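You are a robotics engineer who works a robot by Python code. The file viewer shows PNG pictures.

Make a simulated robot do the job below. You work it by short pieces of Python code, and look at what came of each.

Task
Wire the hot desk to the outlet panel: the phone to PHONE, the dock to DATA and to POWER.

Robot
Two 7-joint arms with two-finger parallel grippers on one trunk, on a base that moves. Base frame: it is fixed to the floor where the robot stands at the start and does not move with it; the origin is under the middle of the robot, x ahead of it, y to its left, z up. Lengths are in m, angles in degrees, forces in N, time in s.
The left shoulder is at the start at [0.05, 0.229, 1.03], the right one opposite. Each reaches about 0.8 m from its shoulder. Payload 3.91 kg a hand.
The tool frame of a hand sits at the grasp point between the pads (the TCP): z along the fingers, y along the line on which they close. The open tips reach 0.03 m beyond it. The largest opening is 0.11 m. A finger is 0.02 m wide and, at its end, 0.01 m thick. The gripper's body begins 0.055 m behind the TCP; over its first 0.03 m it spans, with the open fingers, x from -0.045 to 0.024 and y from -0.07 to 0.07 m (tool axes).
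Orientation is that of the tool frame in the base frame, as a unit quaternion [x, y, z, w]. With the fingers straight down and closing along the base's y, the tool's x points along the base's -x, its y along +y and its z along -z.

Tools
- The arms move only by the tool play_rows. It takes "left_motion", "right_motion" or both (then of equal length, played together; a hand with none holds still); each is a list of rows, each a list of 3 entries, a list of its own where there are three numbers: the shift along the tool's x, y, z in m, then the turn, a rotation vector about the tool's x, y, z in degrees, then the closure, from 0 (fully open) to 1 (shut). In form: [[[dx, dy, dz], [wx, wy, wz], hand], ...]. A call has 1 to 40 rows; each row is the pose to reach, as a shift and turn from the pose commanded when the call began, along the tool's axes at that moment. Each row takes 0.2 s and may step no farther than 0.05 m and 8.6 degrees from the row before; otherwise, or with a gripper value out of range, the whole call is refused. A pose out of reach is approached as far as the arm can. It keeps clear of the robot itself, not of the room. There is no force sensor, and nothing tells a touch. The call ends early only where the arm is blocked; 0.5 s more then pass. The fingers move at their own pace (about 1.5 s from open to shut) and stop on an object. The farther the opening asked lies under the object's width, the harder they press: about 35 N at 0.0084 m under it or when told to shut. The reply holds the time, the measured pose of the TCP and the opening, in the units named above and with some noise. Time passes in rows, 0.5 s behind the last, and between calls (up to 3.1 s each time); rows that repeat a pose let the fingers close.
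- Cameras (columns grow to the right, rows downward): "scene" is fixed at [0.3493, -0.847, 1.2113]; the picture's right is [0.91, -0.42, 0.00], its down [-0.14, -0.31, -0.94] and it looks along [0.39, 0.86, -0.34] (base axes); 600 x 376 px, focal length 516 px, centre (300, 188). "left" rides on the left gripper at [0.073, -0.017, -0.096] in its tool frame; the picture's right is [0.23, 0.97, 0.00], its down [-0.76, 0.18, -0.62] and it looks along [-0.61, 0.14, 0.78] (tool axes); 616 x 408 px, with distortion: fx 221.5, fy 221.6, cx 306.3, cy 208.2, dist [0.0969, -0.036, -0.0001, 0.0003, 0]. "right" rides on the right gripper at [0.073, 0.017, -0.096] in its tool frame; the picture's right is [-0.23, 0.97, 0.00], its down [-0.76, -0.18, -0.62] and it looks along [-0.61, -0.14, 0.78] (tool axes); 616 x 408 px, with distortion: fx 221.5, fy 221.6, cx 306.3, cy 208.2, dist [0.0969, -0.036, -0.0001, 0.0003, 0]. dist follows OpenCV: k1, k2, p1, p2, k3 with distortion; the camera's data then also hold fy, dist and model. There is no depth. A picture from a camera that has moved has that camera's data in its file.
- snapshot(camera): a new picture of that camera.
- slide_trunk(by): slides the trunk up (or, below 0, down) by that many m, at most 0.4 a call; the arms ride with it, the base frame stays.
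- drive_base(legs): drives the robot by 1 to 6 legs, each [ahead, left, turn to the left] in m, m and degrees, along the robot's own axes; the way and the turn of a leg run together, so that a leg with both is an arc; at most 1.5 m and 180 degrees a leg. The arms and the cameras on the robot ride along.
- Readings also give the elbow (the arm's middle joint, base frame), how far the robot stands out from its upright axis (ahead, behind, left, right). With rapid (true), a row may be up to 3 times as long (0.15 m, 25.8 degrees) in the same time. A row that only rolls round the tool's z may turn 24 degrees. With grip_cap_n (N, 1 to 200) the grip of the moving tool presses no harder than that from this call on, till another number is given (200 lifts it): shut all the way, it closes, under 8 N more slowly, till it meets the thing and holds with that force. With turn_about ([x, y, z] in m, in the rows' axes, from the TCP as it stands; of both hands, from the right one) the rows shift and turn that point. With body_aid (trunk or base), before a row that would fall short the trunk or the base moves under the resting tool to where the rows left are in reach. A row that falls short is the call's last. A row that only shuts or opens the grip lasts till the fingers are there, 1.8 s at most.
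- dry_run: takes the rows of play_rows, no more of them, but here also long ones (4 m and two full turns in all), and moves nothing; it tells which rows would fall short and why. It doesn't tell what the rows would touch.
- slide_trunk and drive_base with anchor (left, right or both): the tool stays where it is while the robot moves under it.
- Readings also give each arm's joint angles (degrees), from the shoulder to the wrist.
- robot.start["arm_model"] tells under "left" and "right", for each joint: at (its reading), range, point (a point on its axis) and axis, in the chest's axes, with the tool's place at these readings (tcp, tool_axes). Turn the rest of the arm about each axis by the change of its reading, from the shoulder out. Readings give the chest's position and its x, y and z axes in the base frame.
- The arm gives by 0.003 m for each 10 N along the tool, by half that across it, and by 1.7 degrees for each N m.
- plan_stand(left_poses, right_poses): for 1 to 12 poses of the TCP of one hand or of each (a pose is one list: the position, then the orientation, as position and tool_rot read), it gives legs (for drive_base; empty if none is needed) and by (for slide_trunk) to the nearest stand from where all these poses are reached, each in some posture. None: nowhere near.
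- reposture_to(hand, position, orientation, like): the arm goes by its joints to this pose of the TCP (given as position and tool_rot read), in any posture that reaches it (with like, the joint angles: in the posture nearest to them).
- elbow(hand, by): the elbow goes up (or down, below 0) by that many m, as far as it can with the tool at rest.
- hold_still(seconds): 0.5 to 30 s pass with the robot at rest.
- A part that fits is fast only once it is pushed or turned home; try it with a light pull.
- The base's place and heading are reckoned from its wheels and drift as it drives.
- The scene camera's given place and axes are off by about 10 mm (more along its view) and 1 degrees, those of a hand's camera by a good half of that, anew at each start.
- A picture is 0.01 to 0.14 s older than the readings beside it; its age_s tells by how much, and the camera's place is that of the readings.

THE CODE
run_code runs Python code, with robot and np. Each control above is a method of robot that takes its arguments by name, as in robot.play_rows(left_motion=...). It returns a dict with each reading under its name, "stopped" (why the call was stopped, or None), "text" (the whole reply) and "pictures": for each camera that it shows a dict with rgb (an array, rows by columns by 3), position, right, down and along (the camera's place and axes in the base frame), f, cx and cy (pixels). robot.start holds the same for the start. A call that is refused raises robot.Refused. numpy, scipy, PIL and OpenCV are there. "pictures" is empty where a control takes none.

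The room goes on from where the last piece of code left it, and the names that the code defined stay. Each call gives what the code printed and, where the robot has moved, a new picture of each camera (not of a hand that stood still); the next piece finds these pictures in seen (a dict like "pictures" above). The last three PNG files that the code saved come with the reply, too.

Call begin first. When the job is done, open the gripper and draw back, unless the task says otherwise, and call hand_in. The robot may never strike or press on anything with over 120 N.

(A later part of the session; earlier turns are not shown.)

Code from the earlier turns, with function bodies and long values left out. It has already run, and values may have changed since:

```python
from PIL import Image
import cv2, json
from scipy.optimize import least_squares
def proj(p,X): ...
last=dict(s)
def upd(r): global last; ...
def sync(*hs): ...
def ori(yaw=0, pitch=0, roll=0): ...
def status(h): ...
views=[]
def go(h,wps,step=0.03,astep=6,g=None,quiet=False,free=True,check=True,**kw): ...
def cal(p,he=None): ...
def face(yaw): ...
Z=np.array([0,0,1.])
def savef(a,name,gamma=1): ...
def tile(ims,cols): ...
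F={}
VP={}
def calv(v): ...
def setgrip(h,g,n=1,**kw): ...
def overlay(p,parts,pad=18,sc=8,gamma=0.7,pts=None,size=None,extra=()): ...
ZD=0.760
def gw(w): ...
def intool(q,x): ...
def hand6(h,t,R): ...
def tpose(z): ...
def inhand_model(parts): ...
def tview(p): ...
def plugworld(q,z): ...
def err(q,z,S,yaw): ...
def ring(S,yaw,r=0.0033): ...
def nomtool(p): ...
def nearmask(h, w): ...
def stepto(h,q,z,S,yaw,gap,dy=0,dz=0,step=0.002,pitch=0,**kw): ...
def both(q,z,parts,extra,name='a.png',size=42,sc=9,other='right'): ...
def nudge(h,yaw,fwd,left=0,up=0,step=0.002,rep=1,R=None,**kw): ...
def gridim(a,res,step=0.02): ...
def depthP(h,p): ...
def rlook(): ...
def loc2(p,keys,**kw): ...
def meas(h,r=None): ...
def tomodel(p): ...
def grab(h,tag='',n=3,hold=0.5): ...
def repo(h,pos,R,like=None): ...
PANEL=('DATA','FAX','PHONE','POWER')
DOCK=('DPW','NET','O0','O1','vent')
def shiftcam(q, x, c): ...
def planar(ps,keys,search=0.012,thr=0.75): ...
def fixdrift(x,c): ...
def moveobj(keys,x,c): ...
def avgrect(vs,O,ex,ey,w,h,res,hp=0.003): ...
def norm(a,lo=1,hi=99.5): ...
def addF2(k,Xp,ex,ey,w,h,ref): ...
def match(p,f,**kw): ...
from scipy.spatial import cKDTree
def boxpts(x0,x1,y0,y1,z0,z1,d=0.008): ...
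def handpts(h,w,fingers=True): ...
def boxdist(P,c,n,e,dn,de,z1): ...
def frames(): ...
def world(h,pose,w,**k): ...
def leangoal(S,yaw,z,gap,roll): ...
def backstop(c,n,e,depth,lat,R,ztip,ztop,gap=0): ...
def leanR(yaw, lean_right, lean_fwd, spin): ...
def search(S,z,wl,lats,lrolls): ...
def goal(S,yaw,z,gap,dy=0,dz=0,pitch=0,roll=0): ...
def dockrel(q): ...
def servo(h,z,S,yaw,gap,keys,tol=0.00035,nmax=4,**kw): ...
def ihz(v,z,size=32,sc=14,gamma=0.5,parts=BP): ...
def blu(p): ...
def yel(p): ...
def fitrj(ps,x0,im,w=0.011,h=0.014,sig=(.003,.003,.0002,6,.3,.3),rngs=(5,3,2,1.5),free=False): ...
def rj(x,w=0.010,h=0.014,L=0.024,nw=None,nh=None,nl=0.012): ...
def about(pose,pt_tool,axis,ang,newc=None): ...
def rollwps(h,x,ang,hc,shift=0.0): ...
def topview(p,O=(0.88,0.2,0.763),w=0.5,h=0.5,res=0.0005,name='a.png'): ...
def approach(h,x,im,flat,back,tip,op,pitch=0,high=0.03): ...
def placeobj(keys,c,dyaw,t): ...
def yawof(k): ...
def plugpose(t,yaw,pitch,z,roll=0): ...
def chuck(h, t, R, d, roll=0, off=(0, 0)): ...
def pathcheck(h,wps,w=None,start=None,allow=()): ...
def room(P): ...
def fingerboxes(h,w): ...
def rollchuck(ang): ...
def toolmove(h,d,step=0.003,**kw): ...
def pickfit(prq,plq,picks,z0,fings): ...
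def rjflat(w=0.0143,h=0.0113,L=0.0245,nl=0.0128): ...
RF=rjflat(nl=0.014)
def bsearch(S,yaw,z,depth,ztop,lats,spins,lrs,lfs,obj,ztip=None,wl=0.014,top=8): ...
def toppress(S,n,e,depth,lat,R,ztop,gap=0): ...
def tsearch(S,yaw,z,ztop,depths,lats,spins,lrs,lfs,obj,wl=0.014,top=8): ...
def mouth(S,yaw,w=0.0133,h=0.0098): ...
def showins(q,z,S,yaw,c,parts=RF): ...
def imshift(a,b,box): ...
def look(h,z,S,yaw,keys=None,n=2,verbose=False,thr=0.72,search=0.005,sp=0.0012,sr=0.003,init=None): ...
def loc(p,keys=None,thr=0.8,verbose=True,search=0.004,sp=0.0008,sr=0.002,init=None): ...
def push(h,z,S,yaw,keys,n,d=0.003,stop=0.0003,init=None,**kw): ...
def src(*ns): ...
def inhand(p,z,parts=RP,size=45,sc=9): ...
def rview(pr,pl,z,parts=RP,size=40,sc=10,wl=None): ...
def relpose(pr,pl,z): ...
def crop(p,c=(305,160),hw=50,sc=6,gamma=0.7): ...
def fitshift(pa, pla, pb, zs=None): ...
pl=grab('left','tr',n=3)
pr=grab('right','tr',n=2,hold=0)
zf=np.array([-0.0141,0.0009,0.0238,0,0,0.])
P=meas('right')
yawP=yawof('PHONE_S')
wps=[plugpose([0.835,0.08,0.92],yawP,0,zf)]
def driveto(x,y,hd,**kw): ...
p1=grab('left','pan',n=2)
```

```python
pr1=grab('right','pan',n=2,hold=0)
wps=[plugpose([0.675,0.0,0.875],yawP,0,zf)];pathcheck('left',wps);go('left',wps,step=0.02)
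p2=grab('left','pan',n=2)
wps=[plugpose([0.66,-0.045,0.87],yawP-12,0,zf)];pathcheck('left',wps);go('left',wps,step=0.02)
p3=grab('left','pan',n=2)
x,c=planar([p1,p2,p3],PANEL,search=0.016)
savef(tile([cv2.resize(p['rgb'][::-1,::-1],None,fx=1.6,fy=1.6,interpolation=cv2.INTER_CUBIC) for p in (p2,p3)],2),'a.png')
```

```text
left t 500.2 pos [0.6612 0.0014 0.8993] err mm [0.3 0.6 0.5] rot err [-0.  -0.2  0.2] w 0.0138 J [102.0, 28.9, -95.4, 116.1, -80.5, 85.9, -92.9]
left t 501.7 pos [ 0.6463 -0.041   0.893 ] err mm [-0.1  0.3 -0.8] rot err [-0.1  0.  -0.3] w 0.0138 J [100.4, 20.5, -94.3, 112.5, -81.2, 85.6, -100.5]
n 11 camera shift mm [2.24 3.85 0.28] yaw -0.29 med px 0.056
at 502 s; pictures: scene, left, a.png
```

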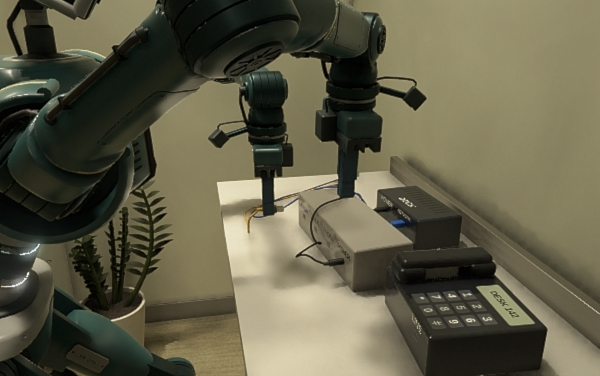

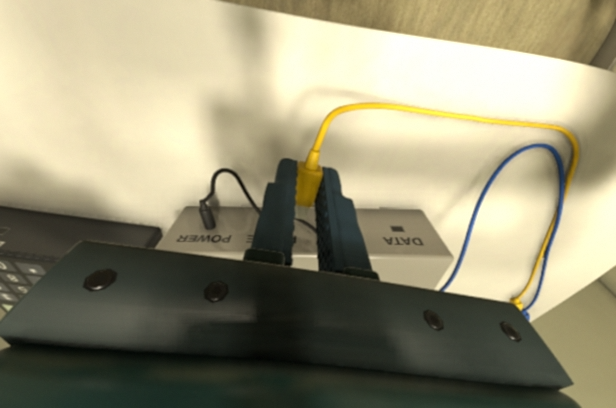

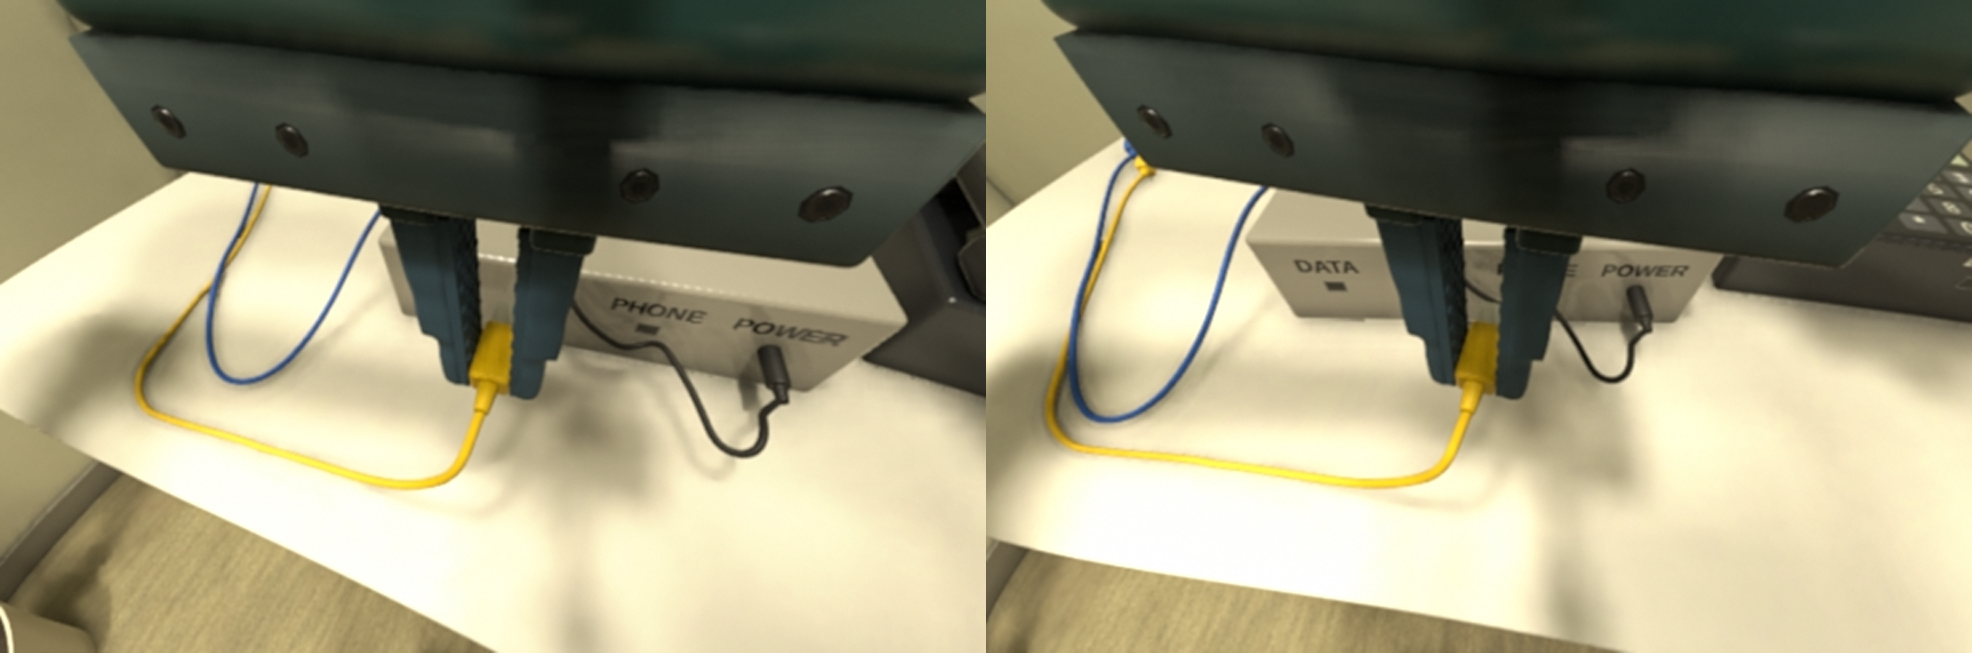

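```python
qs=[shiftcam(cal(p),x,c) for p in (p1,p2,pr1)]+[cal(views[200])]
fixdrift(x,c)
f2=lambda L:[(615-u/1.6,407-v/1.6) for u,v in L]
polys=[[(128,135),(136,122),(135,107),(143,100),(157,107),(175,137),(190,161),(198,166),(215,163),(235,177),(258,208)],
 f2([(782,400),(764,417),(762,440),(744,455),(722,446),(700,405),(672,358),(655,343),(632,347),(603,336),(575,305)]),
 [(242,118),(237,134),(237,153),(225,149),(205,134),(185,118),(176,126),(160,132),(135,134),(110,129),(60,97),(0,53)],
 [(108,100),(98,88),(84,79),(68,72),(59,57),(66,50),(90,62),(115,77),(135,86),(147,81),(149,65),(160,73),(185,91),(240,116),(290,133)]]
def dens(L,n=40):
    L=np.array(L,float);return np.vstack([np.linspace(a,b,n) for a,b in zip(L[:-1],L[1:])])
Ts=[cKDTree(dens(L)) for L in polys]
S=F['PHONE_S']['X'];n,e=face(yawP)
init=np.array([(-0.04,0.07,0),(-0.07,0.055,0),(-0.08,0.04,0),(-0.05,0.02,0),(-0.02,0,0),(-0.02,-0.03,0.01),(-0.005,-0.055,0.038),(0.03,-0.06,0.042)])
D=dens(init,5)[::1];D=D[np.r_[True,np.linalg.norm(np.diff(D,axis=0),axis=1)>1e-9]]
W_=lambda D:S+D[:,:1]*n+D[:,1:2]*e+D[:,2:]*Z
def f(y):
    D_=y.reshape(-1,3);X=W_(D_);r=[]
    for q,T,L in zip(qs,Ts,polys):
        u=proj(q,X);d,i=T.query(u);d=np.where(i>=T.n-1,0,d);r.append(d/1.0)
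        r.append(cKDTree(dens(u,10)).query(np.array(L[:10]))[0]/1.0)
    l=np.linalg.norm(np.diff(D_,axis=0),axis=1)
    return np.r_[np.concatenate(r),(np.diff(D_,2,axis=0)/0.004).ravel(),(l-l.mean())/0.001,(D_[0]-init[0])/0.003,(D_[-1]-init[-1])/np.array([0.002,0.03,0.002])]
sol=least_squares(f,D.ravel(),x_scale=1e-3,loss='soft_l1',max_nfev=150);D=sol.x.reshape(-1,3);print((D*1e3).round(0).astype(int).tolist())
ims=[]
for q in qs:
    a=q['rgb'].copy();a=cv2.resize(a,None,fx=2.5,fy=2.5,interpolation=cv2.INTER_CUBIC)
    for u in proj(q,W_(D)): cv2.circle(a,tuple(int(v) for v in (u+0.3)*2.5),2,(255,0,0),-1)
    ims.append(a[50:600,50:800])
savef(tile(ims,2),'a.png')
```

```text
[[-33, 70, -2], [-40, 63, 0], [-48, 57, 4], [-55, 52, 7], [-64, 49, 10], [-72, 44, 8], [-72, 44, 0], [-69, 43, -7], [-73, 43, 1], [-71, 34, 1], [-65, 29, 4], [-58, 25, 6], [-50, 21, 7], [-41, 17, 8], [-33, 13, 10], [-24, 9, 9], [-15, 2, 5], [-15, -6, -1], [-18, -15, 0], [-19, -23, 5], [-20, -31, 11], [-19, -38, 18], [-17, -45, 24], [-13, -52, 30], [-8, -58, 35], [-3, -64, 40], [4, -69, 44], [14, -73, 45], [22, -77, 45]]
at 502 s; pictures: a.png
```

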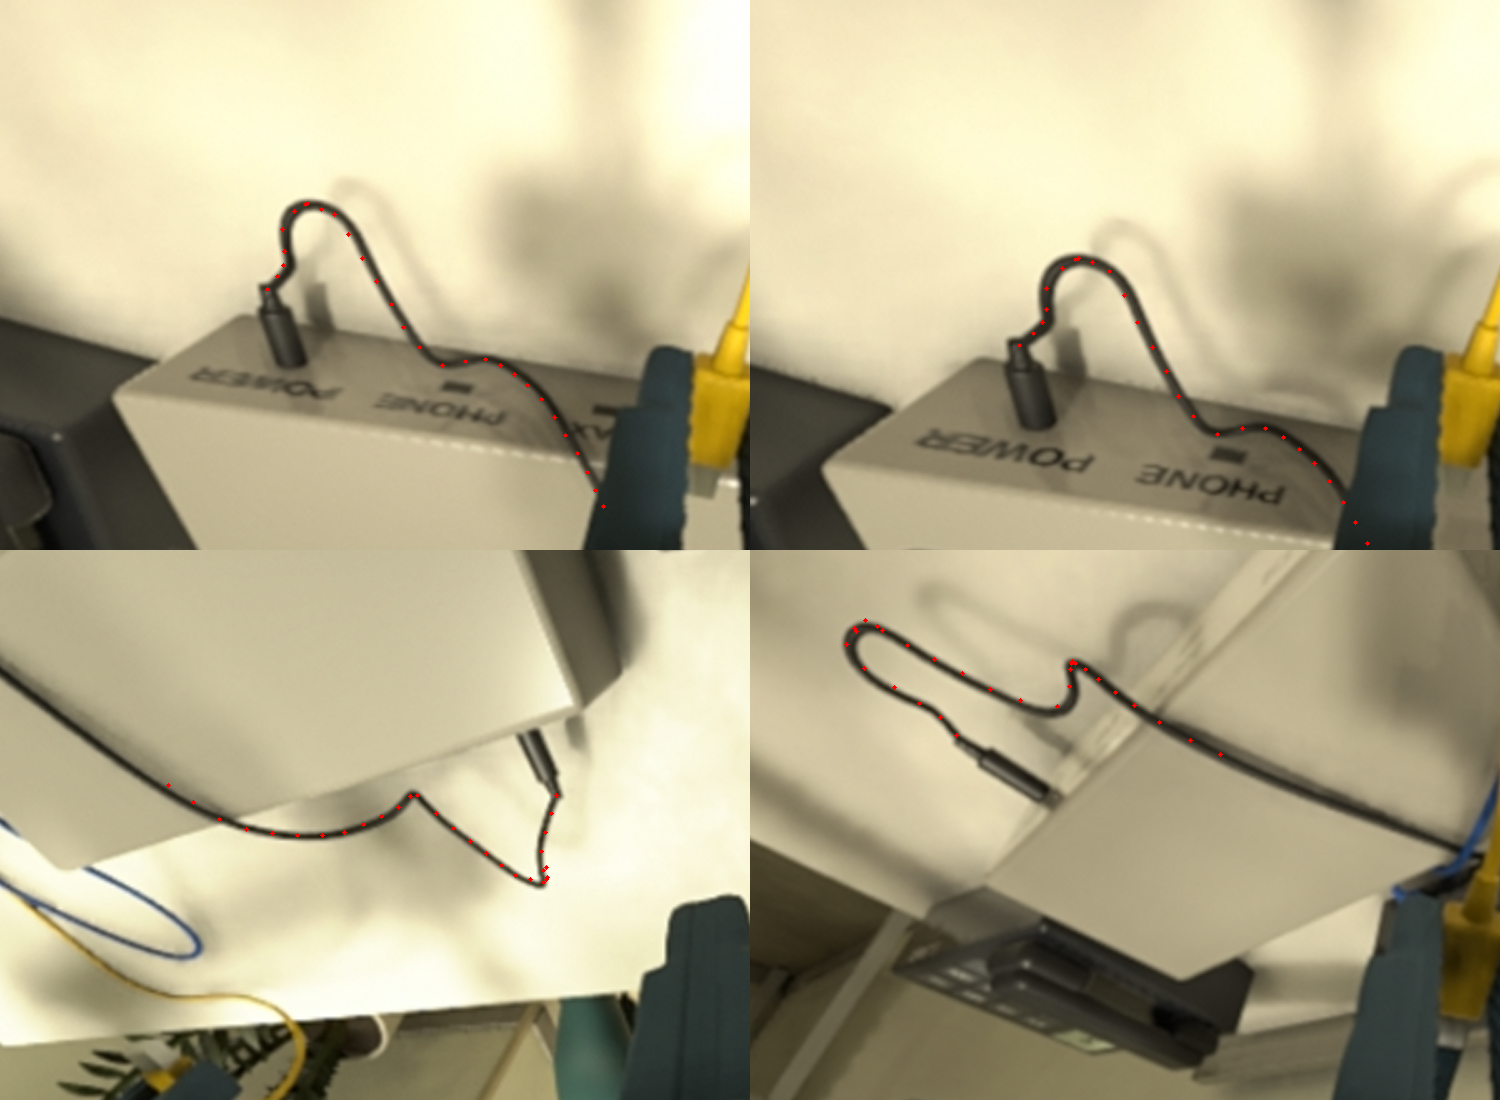

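```python
RB=ori(yawP+180,0,-5)
B=backstop(S,n,e,0.11,0.005,RB,0.815,0.838,gap=0.004);print(B[0])
print((views[67]['tp']-F['POWER_S']['X'])@n)
wps=[(np.array([0.80,-0.17,0.95]),RB),(B[0]+Z*0.045,RB)];pathcheck('right',wps);go('right',wps,step=0.03)
pr=grab('right','brace',n=2)
q=loc(pr,keys=DOCK,search=0.008,sp=0.002,sr=0.004)
def boxlines(q,a,c,n,e,dr,lr,zt,sc):
    P=lambda d,l,z:np.r_[(c+n*d+e*l)[:2],z]
    for A,B_ in [(P(dr[1],lr[0],zt),P(dr[1],lr[1],zt)),(P(dr[1],lr[0],ZD),P(dr[1],lr[1],ZD)),(P(dr[0],lr[1],zt),P(dr[1],lr[1],zt)),(P(dr[0],lr[0],zt),P(dr[0],lr[1],zt)),(P(dr[0],lr[0],zt),P(dr[1],lr[0],zt))]:
        for u in proj(q,np.linspace(A,B_,25)): cv2.circle(a,tuple(int(v) for v in (u+0.5)*sc),1,(255,0,0),-1)
    return a
def boxview(q,name='a.png',sc=2.5,obj='panel'):
    a=cv2.resize(q['rgb'],None,fx=sc,fy=sc,interpolation=cv2.INTER_CUBIC);a=(255*(a/255.)**0.7).astype(np.uint8)
    if obj=='panel': boxlines(q,a,*frames()[0],(0,0.11),(-0.148,0.148),0.838,sc)
    else: boxlines(q,a,*frames()[2],(0,PHD),(-0.145,0.044),0.828,sc)
    Image.fromarray(a[:int(300*sc)]).save(name)
boxview(cal(pr))
```

```text
[ 0.869  -0.1066  0.8449]
0.12303904510940203
{'panel': 0.021}
right t 505.0 pos [ 0.8705 -0.1066  0.8902] err mm [ 1.5 -0.   0.3] rot err [0.2 0.3 0.1] w 0.0001 J [105.6, 1.7, -119.3, 50.1, -55.0, 76.2, 39.6]
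view 206 shift [0.23 1.21 0.14] rot [ 0.01 -0.    0.24] rms 0.088 ['O0', 'O1']
at 506 s; pictures: scene, right, a.png
```

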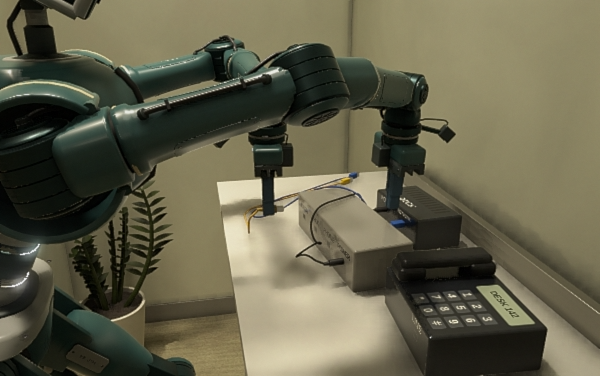

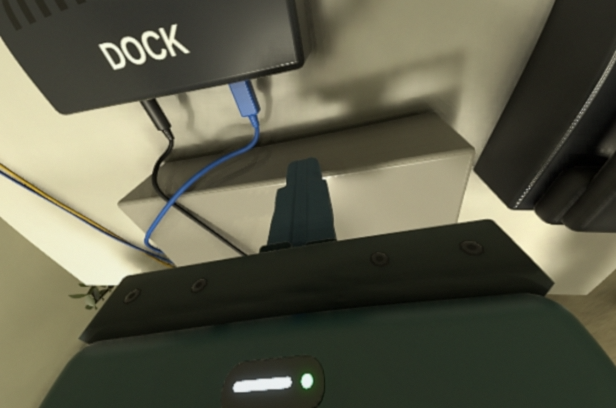

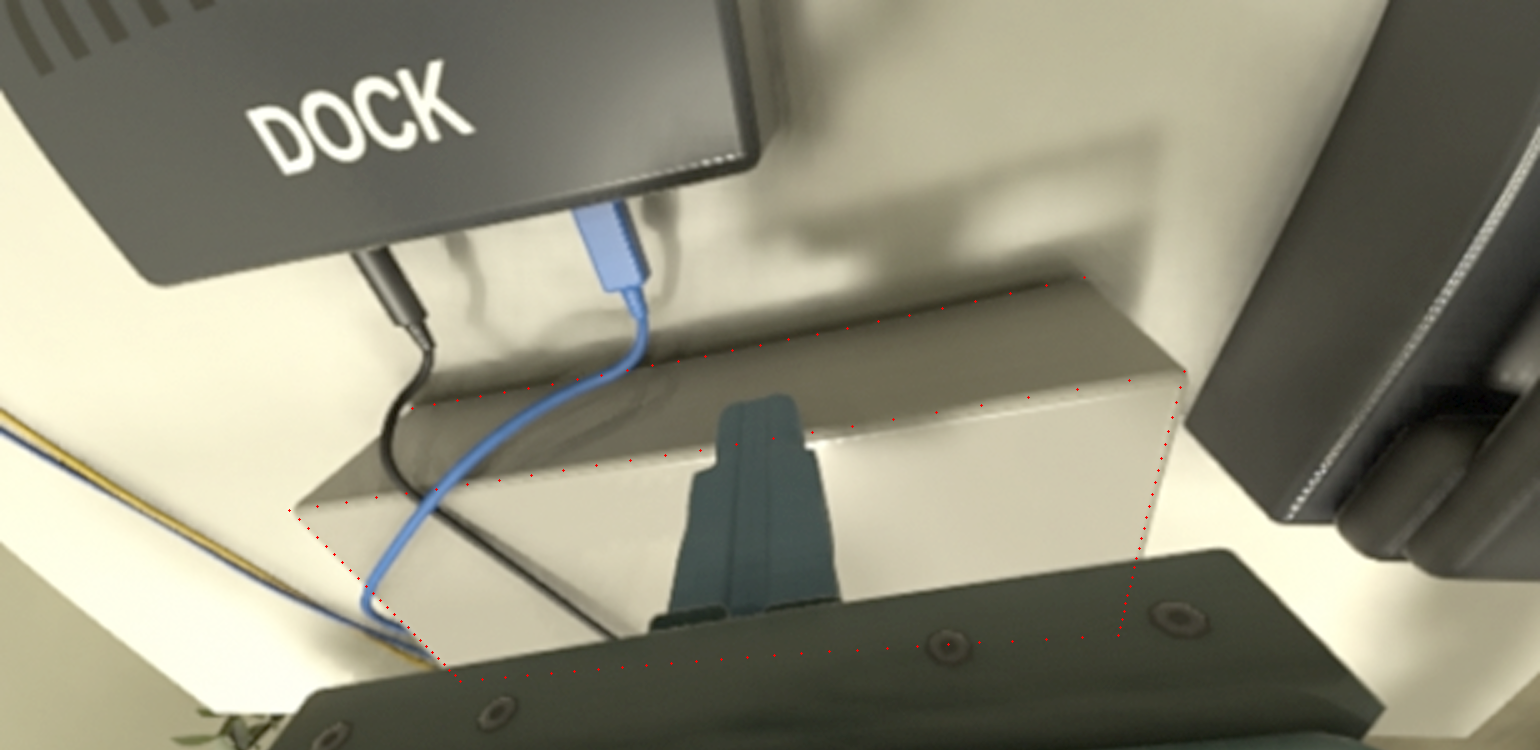

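```python
wps=[B];pathcheck('right',wps);go('right',wps,step=0.012)
pr=grab('right','brace',n=2)
print((meas('right')[0]-S)@n)
savef(tile([crop(views[i],(305,170),70,4) for i in (65,67,71)]+[crop(pr,(305,170),70,4)],4),'a.png')
wps=[goal(S,yawP,zf,0.035,dz=0.06),goal(S,yawP,zf,0.019,dz=0.035)];pathcheck('left',wps);go('left',wps,step=0.015)
q,e_,ok=look('left',zf,S,yawP,PANEL,verbose=True)
```

```text
{'panel': 0.004}
right t 506.9 pos [ 0.8697 -0.1058  0.8454] err mm [0.7 0.8 0.5] rot err [ 0.  -0.4  0. ] w 0.0001 J [102.8, 1.4, -123.0, 52.1, -55.0, 70.2, 40.1]
0.12401276334250104
{'panel': 0.023}
left t 509.2 pos [ 0.7129 -0.0822  0.8572] err mm [-0.9 -0.8 -1.1] rot err [0.  0.1 0.1] w 0.0138 J [96.3, 11.9, -98.0, 92.8, -84.0, 83.1, -99.0]
view 208 shift [-0.64 -1.47 -0.39] rot [-0.06  0.02 -0.02] rms 0.038 ['DATA', 'DATAt0', 'DATAt1', 'FAXt0', 'POWERt1']
gap 18.7 left -1.6 up 34.2 mm | yaw 0.0 pitch -0.1 roll -0.0
at 510 s; pictures: scene, right, left
```

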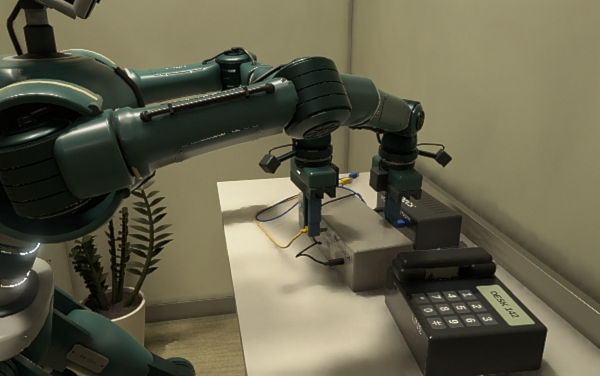

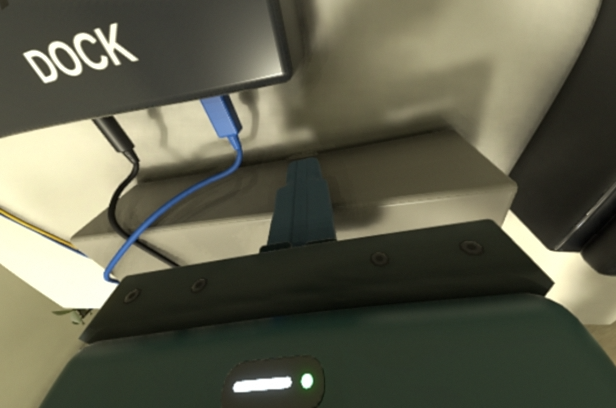

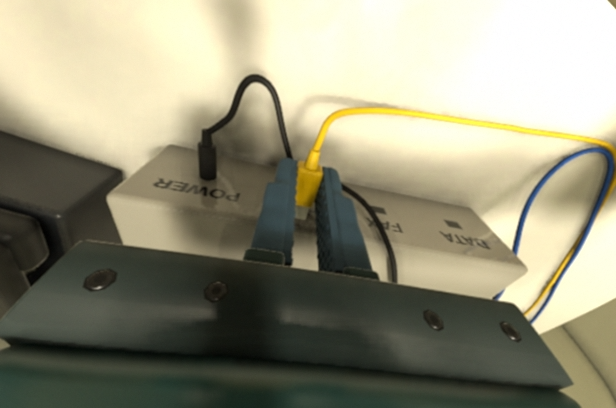

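```python
def scenezoom(box=(250,190,390,290),sc=6,n=4):
    a=np.mean([robot.snapshot(camera='scene')['pictures']['scene']['rgb'].astype(np.float32) for i in range(n)],0)[box[1]:box[3],box[0]:box[2]]
    return 255*(cv2.resize(a,None,fx=sc,fy=sc,interpolation=cv2.INTER_CUBIC).clip(0,255)/255)**0.7
stepto('left',q,zf,S,yawP,0.017,dz=0.012,step=0.005)
q,e_,ok=look('left',zf,S,yawP,PANEL);s1=scenezoom()
stepto('left',q,zf,S,yawP,0.0165,dz=0.0,step=0.003)
q,e_,ok=look('left',zf,S,yawP,PANEL,verbose=True);s2=scenezoom()
savef(tile([s1,s2],2),'c.png')
savef(tile([crop(views[i],(305,170),70,3) for i in (65,67,71)]+[crop(pr,(305,170),70,3)],4),'b.png')
t,R=plugworld(q,zf);savef(overlay(q,[t+R.apply(P) for P in RF],size=90,sc=5,gamma=0.5,extra=[mouth(S,yawP)]),'a.png')
```

```text
left asked [  1.8   1.3 -22.2] got [  2.6   1.6 -20.8] rot [-0.11  0.01  0.  ] w 0.0138
gap 17.0 left -0.3 up 12.6 mm | yaw 0.1 pitch -0.2 roll -0.1
left asked [  0.5   0.2 -12.6] got [  0.7   1.1 -13.3] rot [0. 0. 0.] w 0.0138
view 210 shift [-0.86 -1.32 -0.58] rot [-0.09  0.03 -0.02] rms 0.087 ['DATA', 'DATAt0', 'DATAt1', 'POWERt1']
gap 16.6 left 1.1 up -0.4 mm | yaw -0.0 pitch -0.1 roll -0.1
at 514 s; pictures: scene, left, c.png, b.png, a.png
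```

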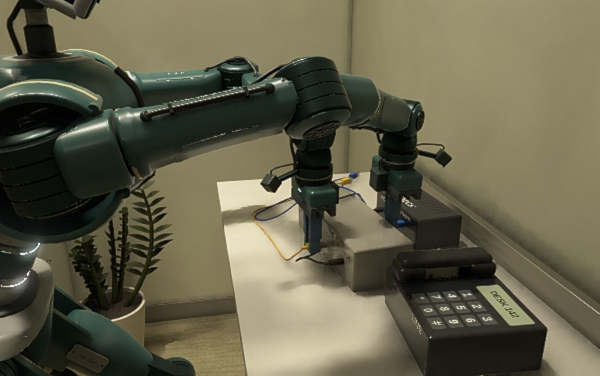

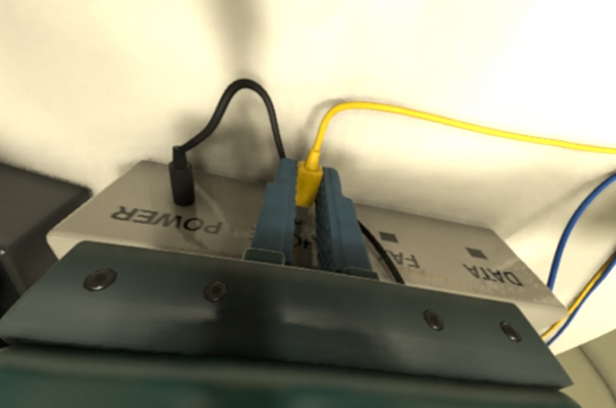

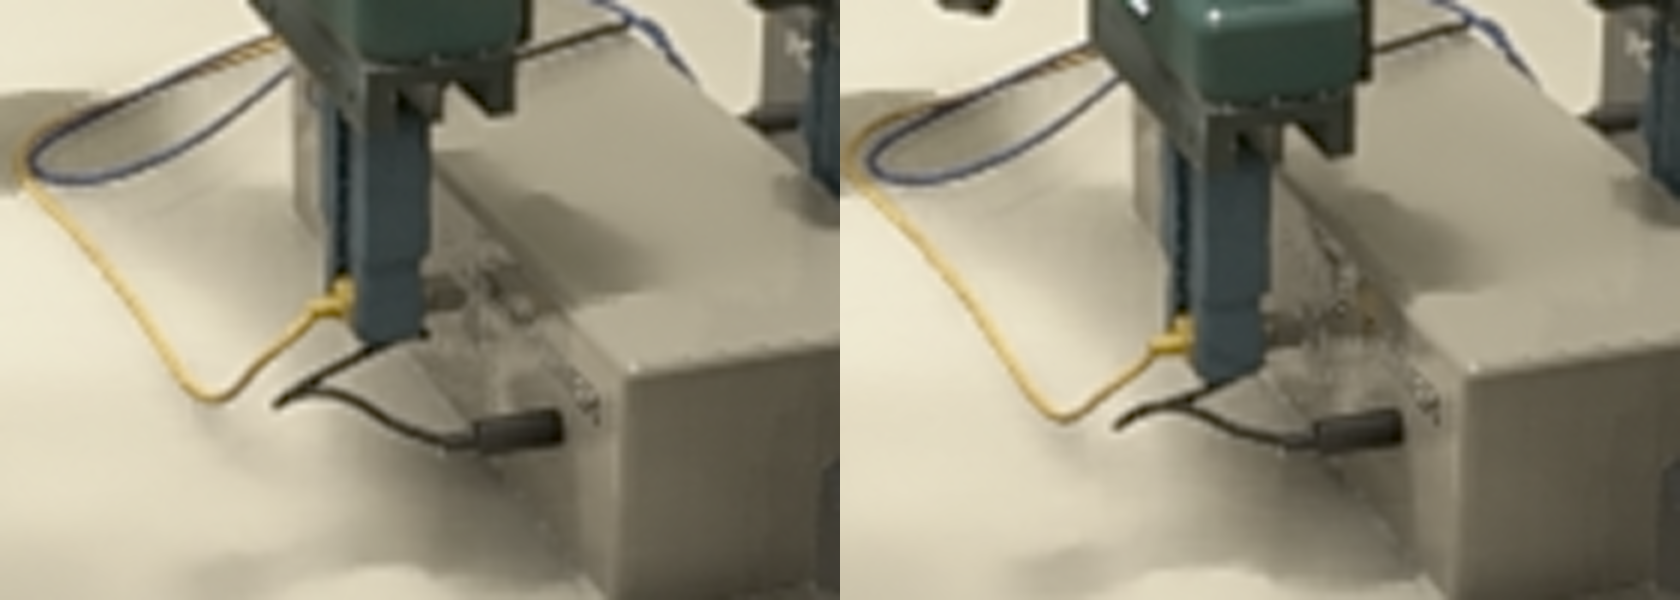

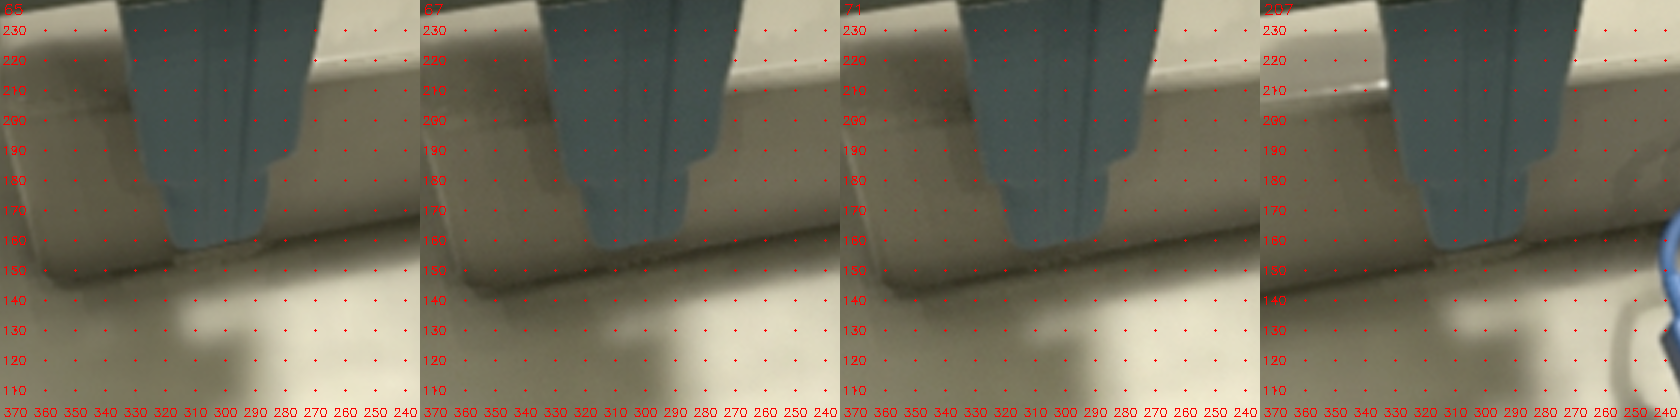

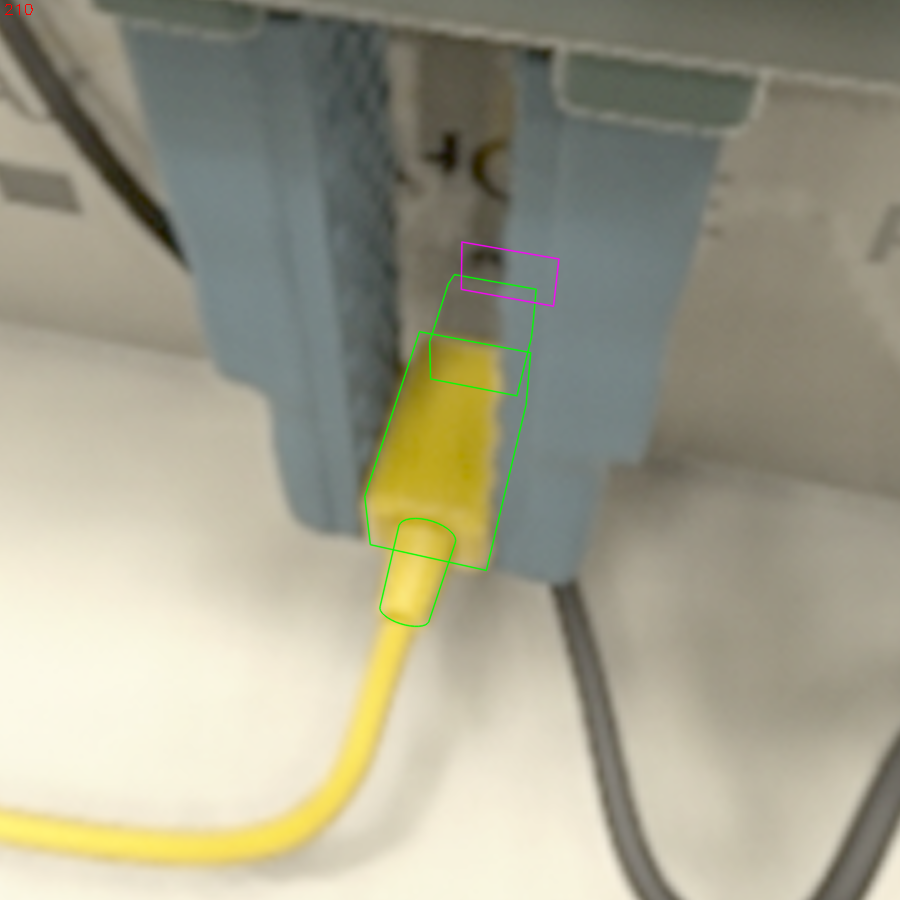

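```python
nudge('right',yawP,-0.0035)
q,e_=servo('left',zf,S,yawP,0.0155,PANEL,verbose=True)
q,e_=push('left',zf,S,yawP,PANEL,3,d=0.0025,init=VP[q['id']])
pr=grab('right','brace',n=2,hold=0)
savef(np.hstack([scenezoom(),crop(pr,(305,170),75,4)]),'c.png')
t,R=plugworld(q,zf);savef(overlay(q,[t+R.apply(P) for P in RF],size=90,sc=5,gamma=0.5,extra=[mouth(S,yawP)]),'a.png')
```

```text
right asked [-3.5  0.4  0. ] got [-4.   0.4 -0.4] rot [-0.   -0.11 -0.01] w 0.0001
view 211 shift [-0.84 -1.31 -0.58] rot [-0.09  0.03 -0.02] rms 0.086 ['DATA', 'DATAt0', 'DATAt1', 'POWERt1']
gap 16.4 left 1.1 up -0.5 mm | yaw -0.0 pitch -0.2 roll -0.1
view 212 shift [ 0.38 -1.15 -0.65] rot [-0.08  0.02 -0.  ] rms 0.037 ['DATA', 'DATAt0', 'DATAt1', 'POWERt1']
gap 15.6 left -0.3 up 0.4 mm | yaw 0.1 pitch -0.2 roll -0.0
view 213 shift [-1.06 -0.76  0.2 ] rot [-0.    0.   -0.08] rms 0.032 ['DATA', 'DATAt0', 'DATAt1', 'POWERt1']
gap 15.5 left -0.1 up -0.7 mm | yaw 0.0 pitch -0.2 roll -0.1
view 214 shift [-0.46 -0.43 -1.15] rot [-0.04  0.03 -0.02] rms 0.048 ['DATA', 'DATAt0', 'DATAt1', 'POWERt1']
gap 15.4 left -0.0 up 0.3 mm | yaw -0.0 pitch -0.2 roll -0.1
pushed 2.5 gap 12.8 left 0.3 up 0.0 mm | yaw 0.1 pitch -0.2 roll -0.0
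      shift [-0.2 -1.4 -0.7] [0.02 0.   0.07]
pushed 5.0 gap 11.0 left -0.1 up -0.1 mm | yaw 0.1 pitch -0.2 roll -0.1
      shift [ 0.4 -2.5 -0.9] [ 0.03 -0.   -0.03]
pushed 7.5 gap 9.7 left -0.1 up -0.1 mm | yaw -0.0 pitch -0.5 roll -0.0
      shift [-0.2 -1.1  0.3] [ 0.03 -0.02 -0.06]
at 521 s; pictures: scene, left, c.png, a.png
```

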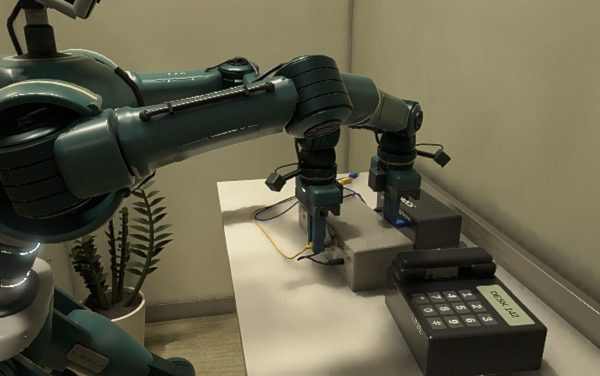

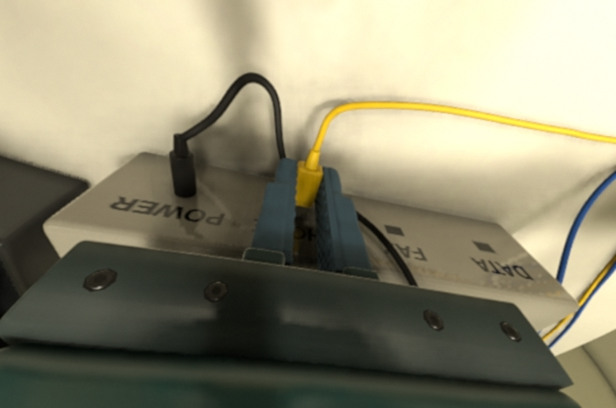

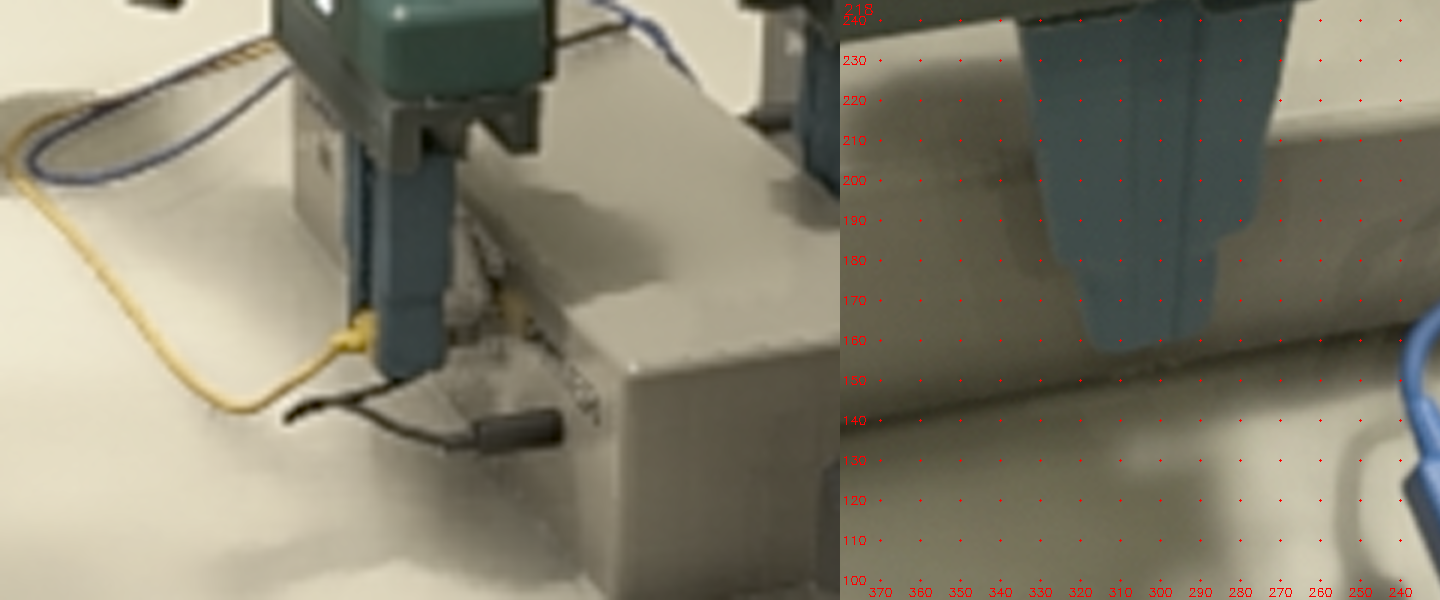

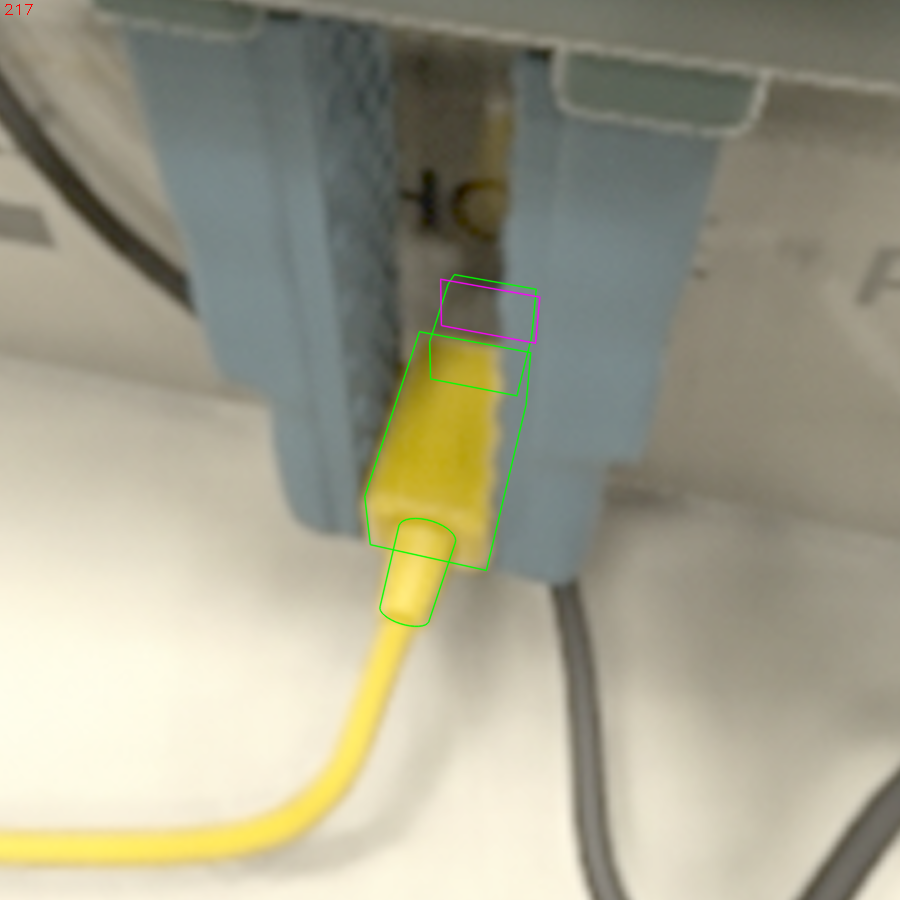

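```python
for i in range(161,175):
    if i in VP: 
        t_,R_=plugworld(calv(i),zf);print(i,R_.as_euler('ZYX',degrees=True).round(2),end='; ')
print()
q,e_=push('left',zf,S,yawP,PANEL,3,d=0.0025,init=VP[q['id']])
pr=grab('right','brace',n=2,hold=0);print((meas('right')[0]-S)@n,(meas('right')[1]*RB.inv()).as_rotvec(degrees=True))
t,R=plugworld(q,zf);savef(overlay(q,[t+R.apply(P) for P in RF],size=90,sc=5,gamma=0.5,extra=[mouth(S,yawP)]),'a.png')
```

```text
161 [-5.86 -0.28  0.21]; 162 [-5.85 -0.28  0.2 ]; 163 [-5.93 -0.26  0.15]; 164 [-5.9  -0.25  0.21]; 165 [-5.91 -0.22  0.17]; 166 [-5.88 -0.24  0.23]; 167 [-5.94  0.22  0.14]; 168 [-5.98  0.14  0.19]; 169 [-6.02  0.44  0.26]; 170 [-6.13  0.46  0.2 ]; 171 [-6.07  0.68  0.2 ]; 172 [-6.04  0.85  0.28]; 174 [-5.9   0.75  0.24]; 
pushed 2.5 gap 6.9 left -0.0 up -0.1 mm | yaw -0.1 pitch -0.4 roll -0.1
      shift [ 0.  -0.3 -0.6] [-0.02  0.   -0.14]
pushed 5.0 gap 5.9 left -0.0 up -0.0 mm | yaw -0.1 pitch -0.7 roll -0.1
      shift [-1.  -1.7 -1.4] [-0.02  0.01 -0.02]
pushed 7.5 gap 4.9 left -0.2 up -0.1 mm | yaw -0.0 pitch -0.8 roll 0.0
      shift [-0.2 -0.5 -0. ] [-0.06 -0.   -0.05]
0.12002706596487041 [ 0.0285 -0.4097  0.0382]
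at 525 s; pictures: scene, left, a.png
```

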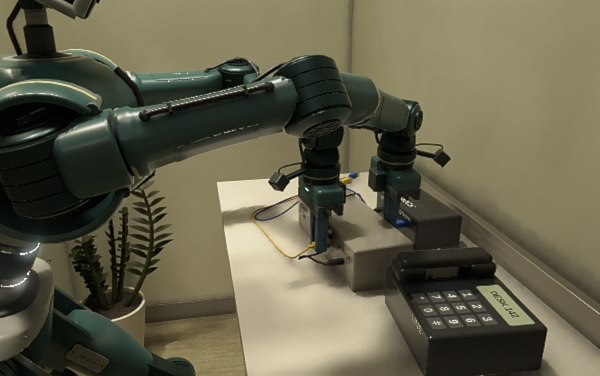

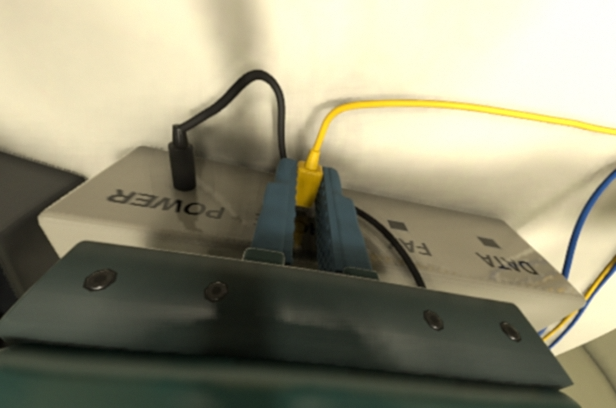

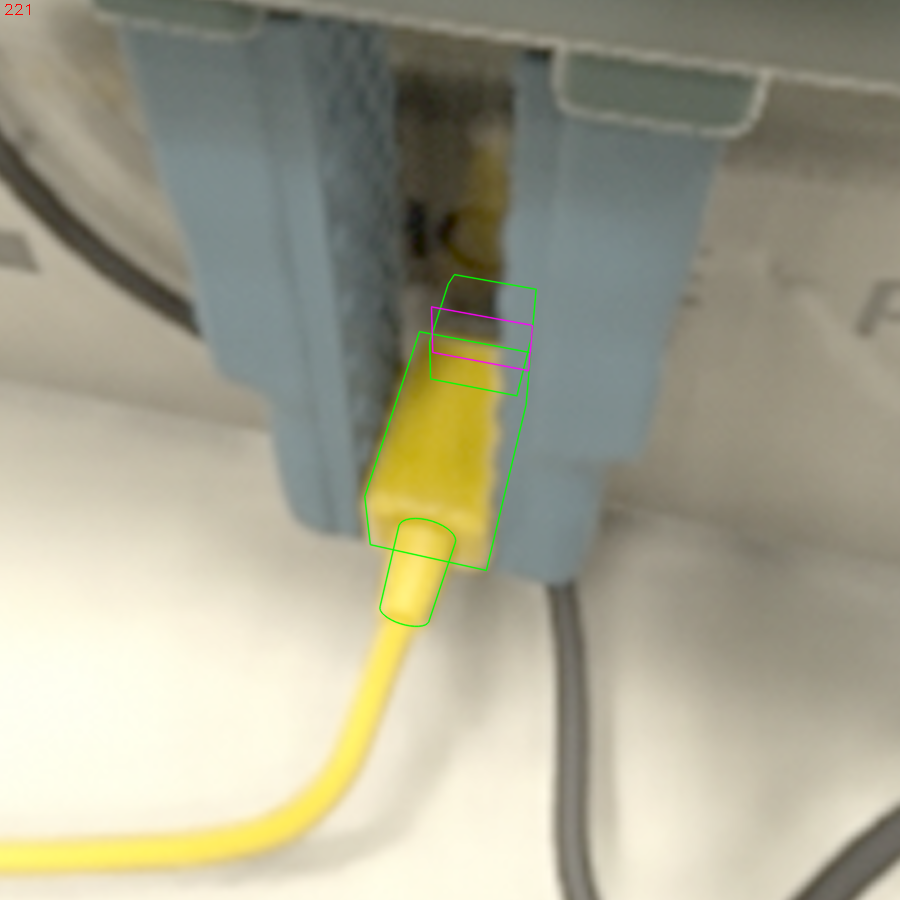

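```python
q,e_=push('left',zf,S,yawP,PANEL,3,d=0.0025,init=VP[q['id']],stop=0.0005)
pr=grab('right','brace',n=2,hold=0);print((meas('right')[0]-S)@n,(meas('right')[1]*RB.inv()).as_rotvec(degrees=True))
t,R=plugworld(q,zf);savef(np.hstack([overlay(q,[t+R.apply(P) for P in RF],size=60,sc=5,gamma=0.5,extra=[mouth(S,yawP)]),scenezoom()]),'a.png')
```

```text
pushed 2.5 gap 2.7 left -0.1 up -0.1 mm | yaw -0.2 pitch -0.8 roll -0.0
      shift [-0.6 -0.7 -0.2] [-0.11  0.01 -0.13]
pushed 5.0 gap 0.3 left -0.0 up -0.1 mm | yaw -0.3 pitch -0.9 roll -0.1
      shift [-0.5  0.1 -0.3] [-0.17  0.01 -0.13]
0.12044709637114703 [ 0.0285 -0.4097  0.0382]
at 528 s; pictures: scene, left, a.png
```

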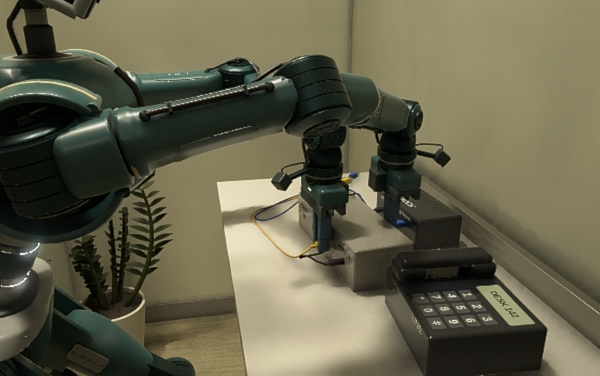

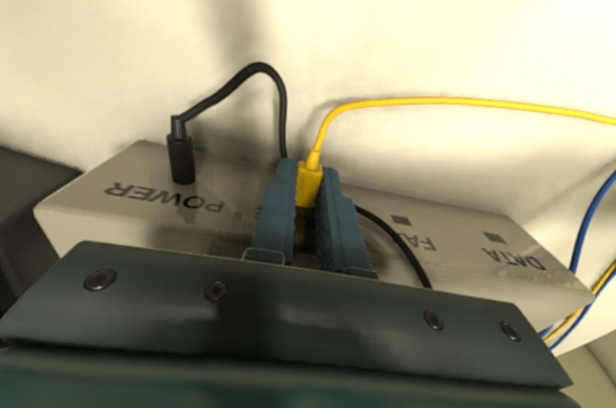

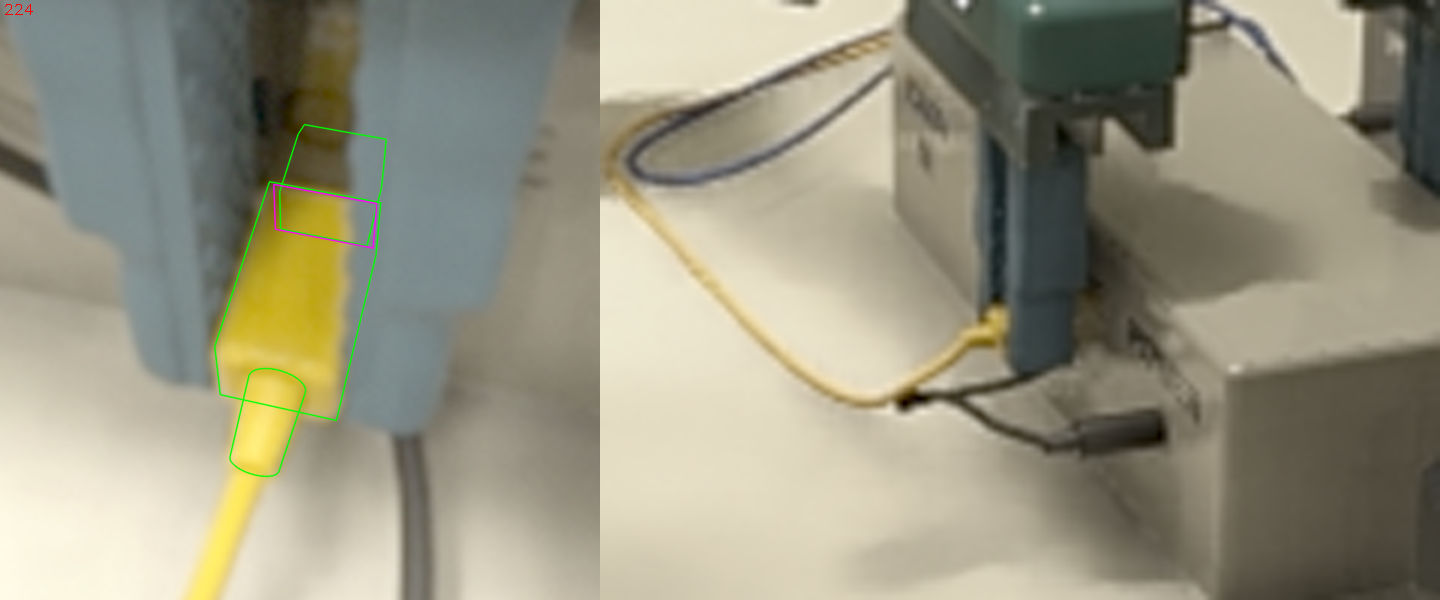

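```python
q,e_=push('left',zf,S,yawP,PANEL,1,d=0.002,init=VP[q['id']],stop=-1)
for d in (-0.004,-0.003,-0.002,-0.002):
    q,e_=push('left',zf,S,yawP,PANEL,1,d=d,init=VP[q['id']],stop=-1)
    if e_[0]>0.0015: break
savef(np.hstack([inhand(q,zf,RF,60,5),scenezoom()]),'a.png')
```

```text
pushed 2.0 gap 0.2 left -0.0 up -0.0 mm | yaw -0.5 pitch -0.7 roll 0.2
      shift [-1.3  0.3 -0.5] [-0.11  0.02 -0.35]
pushed -4.0 gap 0.2 left 0.0 up -0.1 mm | yaw -0.5 pitch -0.3 roll 0.1
      shift [-2.2 -0.  -0.4] [ 0.    0.01 -0.31]
pushed -3.0 gap 0.3 left 0.0 up -0.1 mm | yaw -0.4 pitch 0.3 roll -0.0
      shift [-2.1  0.2 -1.5] [ 0.    0.02 -0.35]
pushed -2.0 gap 0.3 left -0.1 up -0.2 mm | yaw 0.0 pitch 0.4 roll 0.1
      shift [-0.  -1.2 -1. ] [-0.06  0.02  0.07]
pushed -2.0 gap 0.4 left -0.1 up -0.2 mm | yaw 0.5 pitch 0.5 roll 0.2
      shift [ 1.7 -2.5  0.8] [-0.14 -0.    0.67]
at 533 s; pictures: scene, a.png
```

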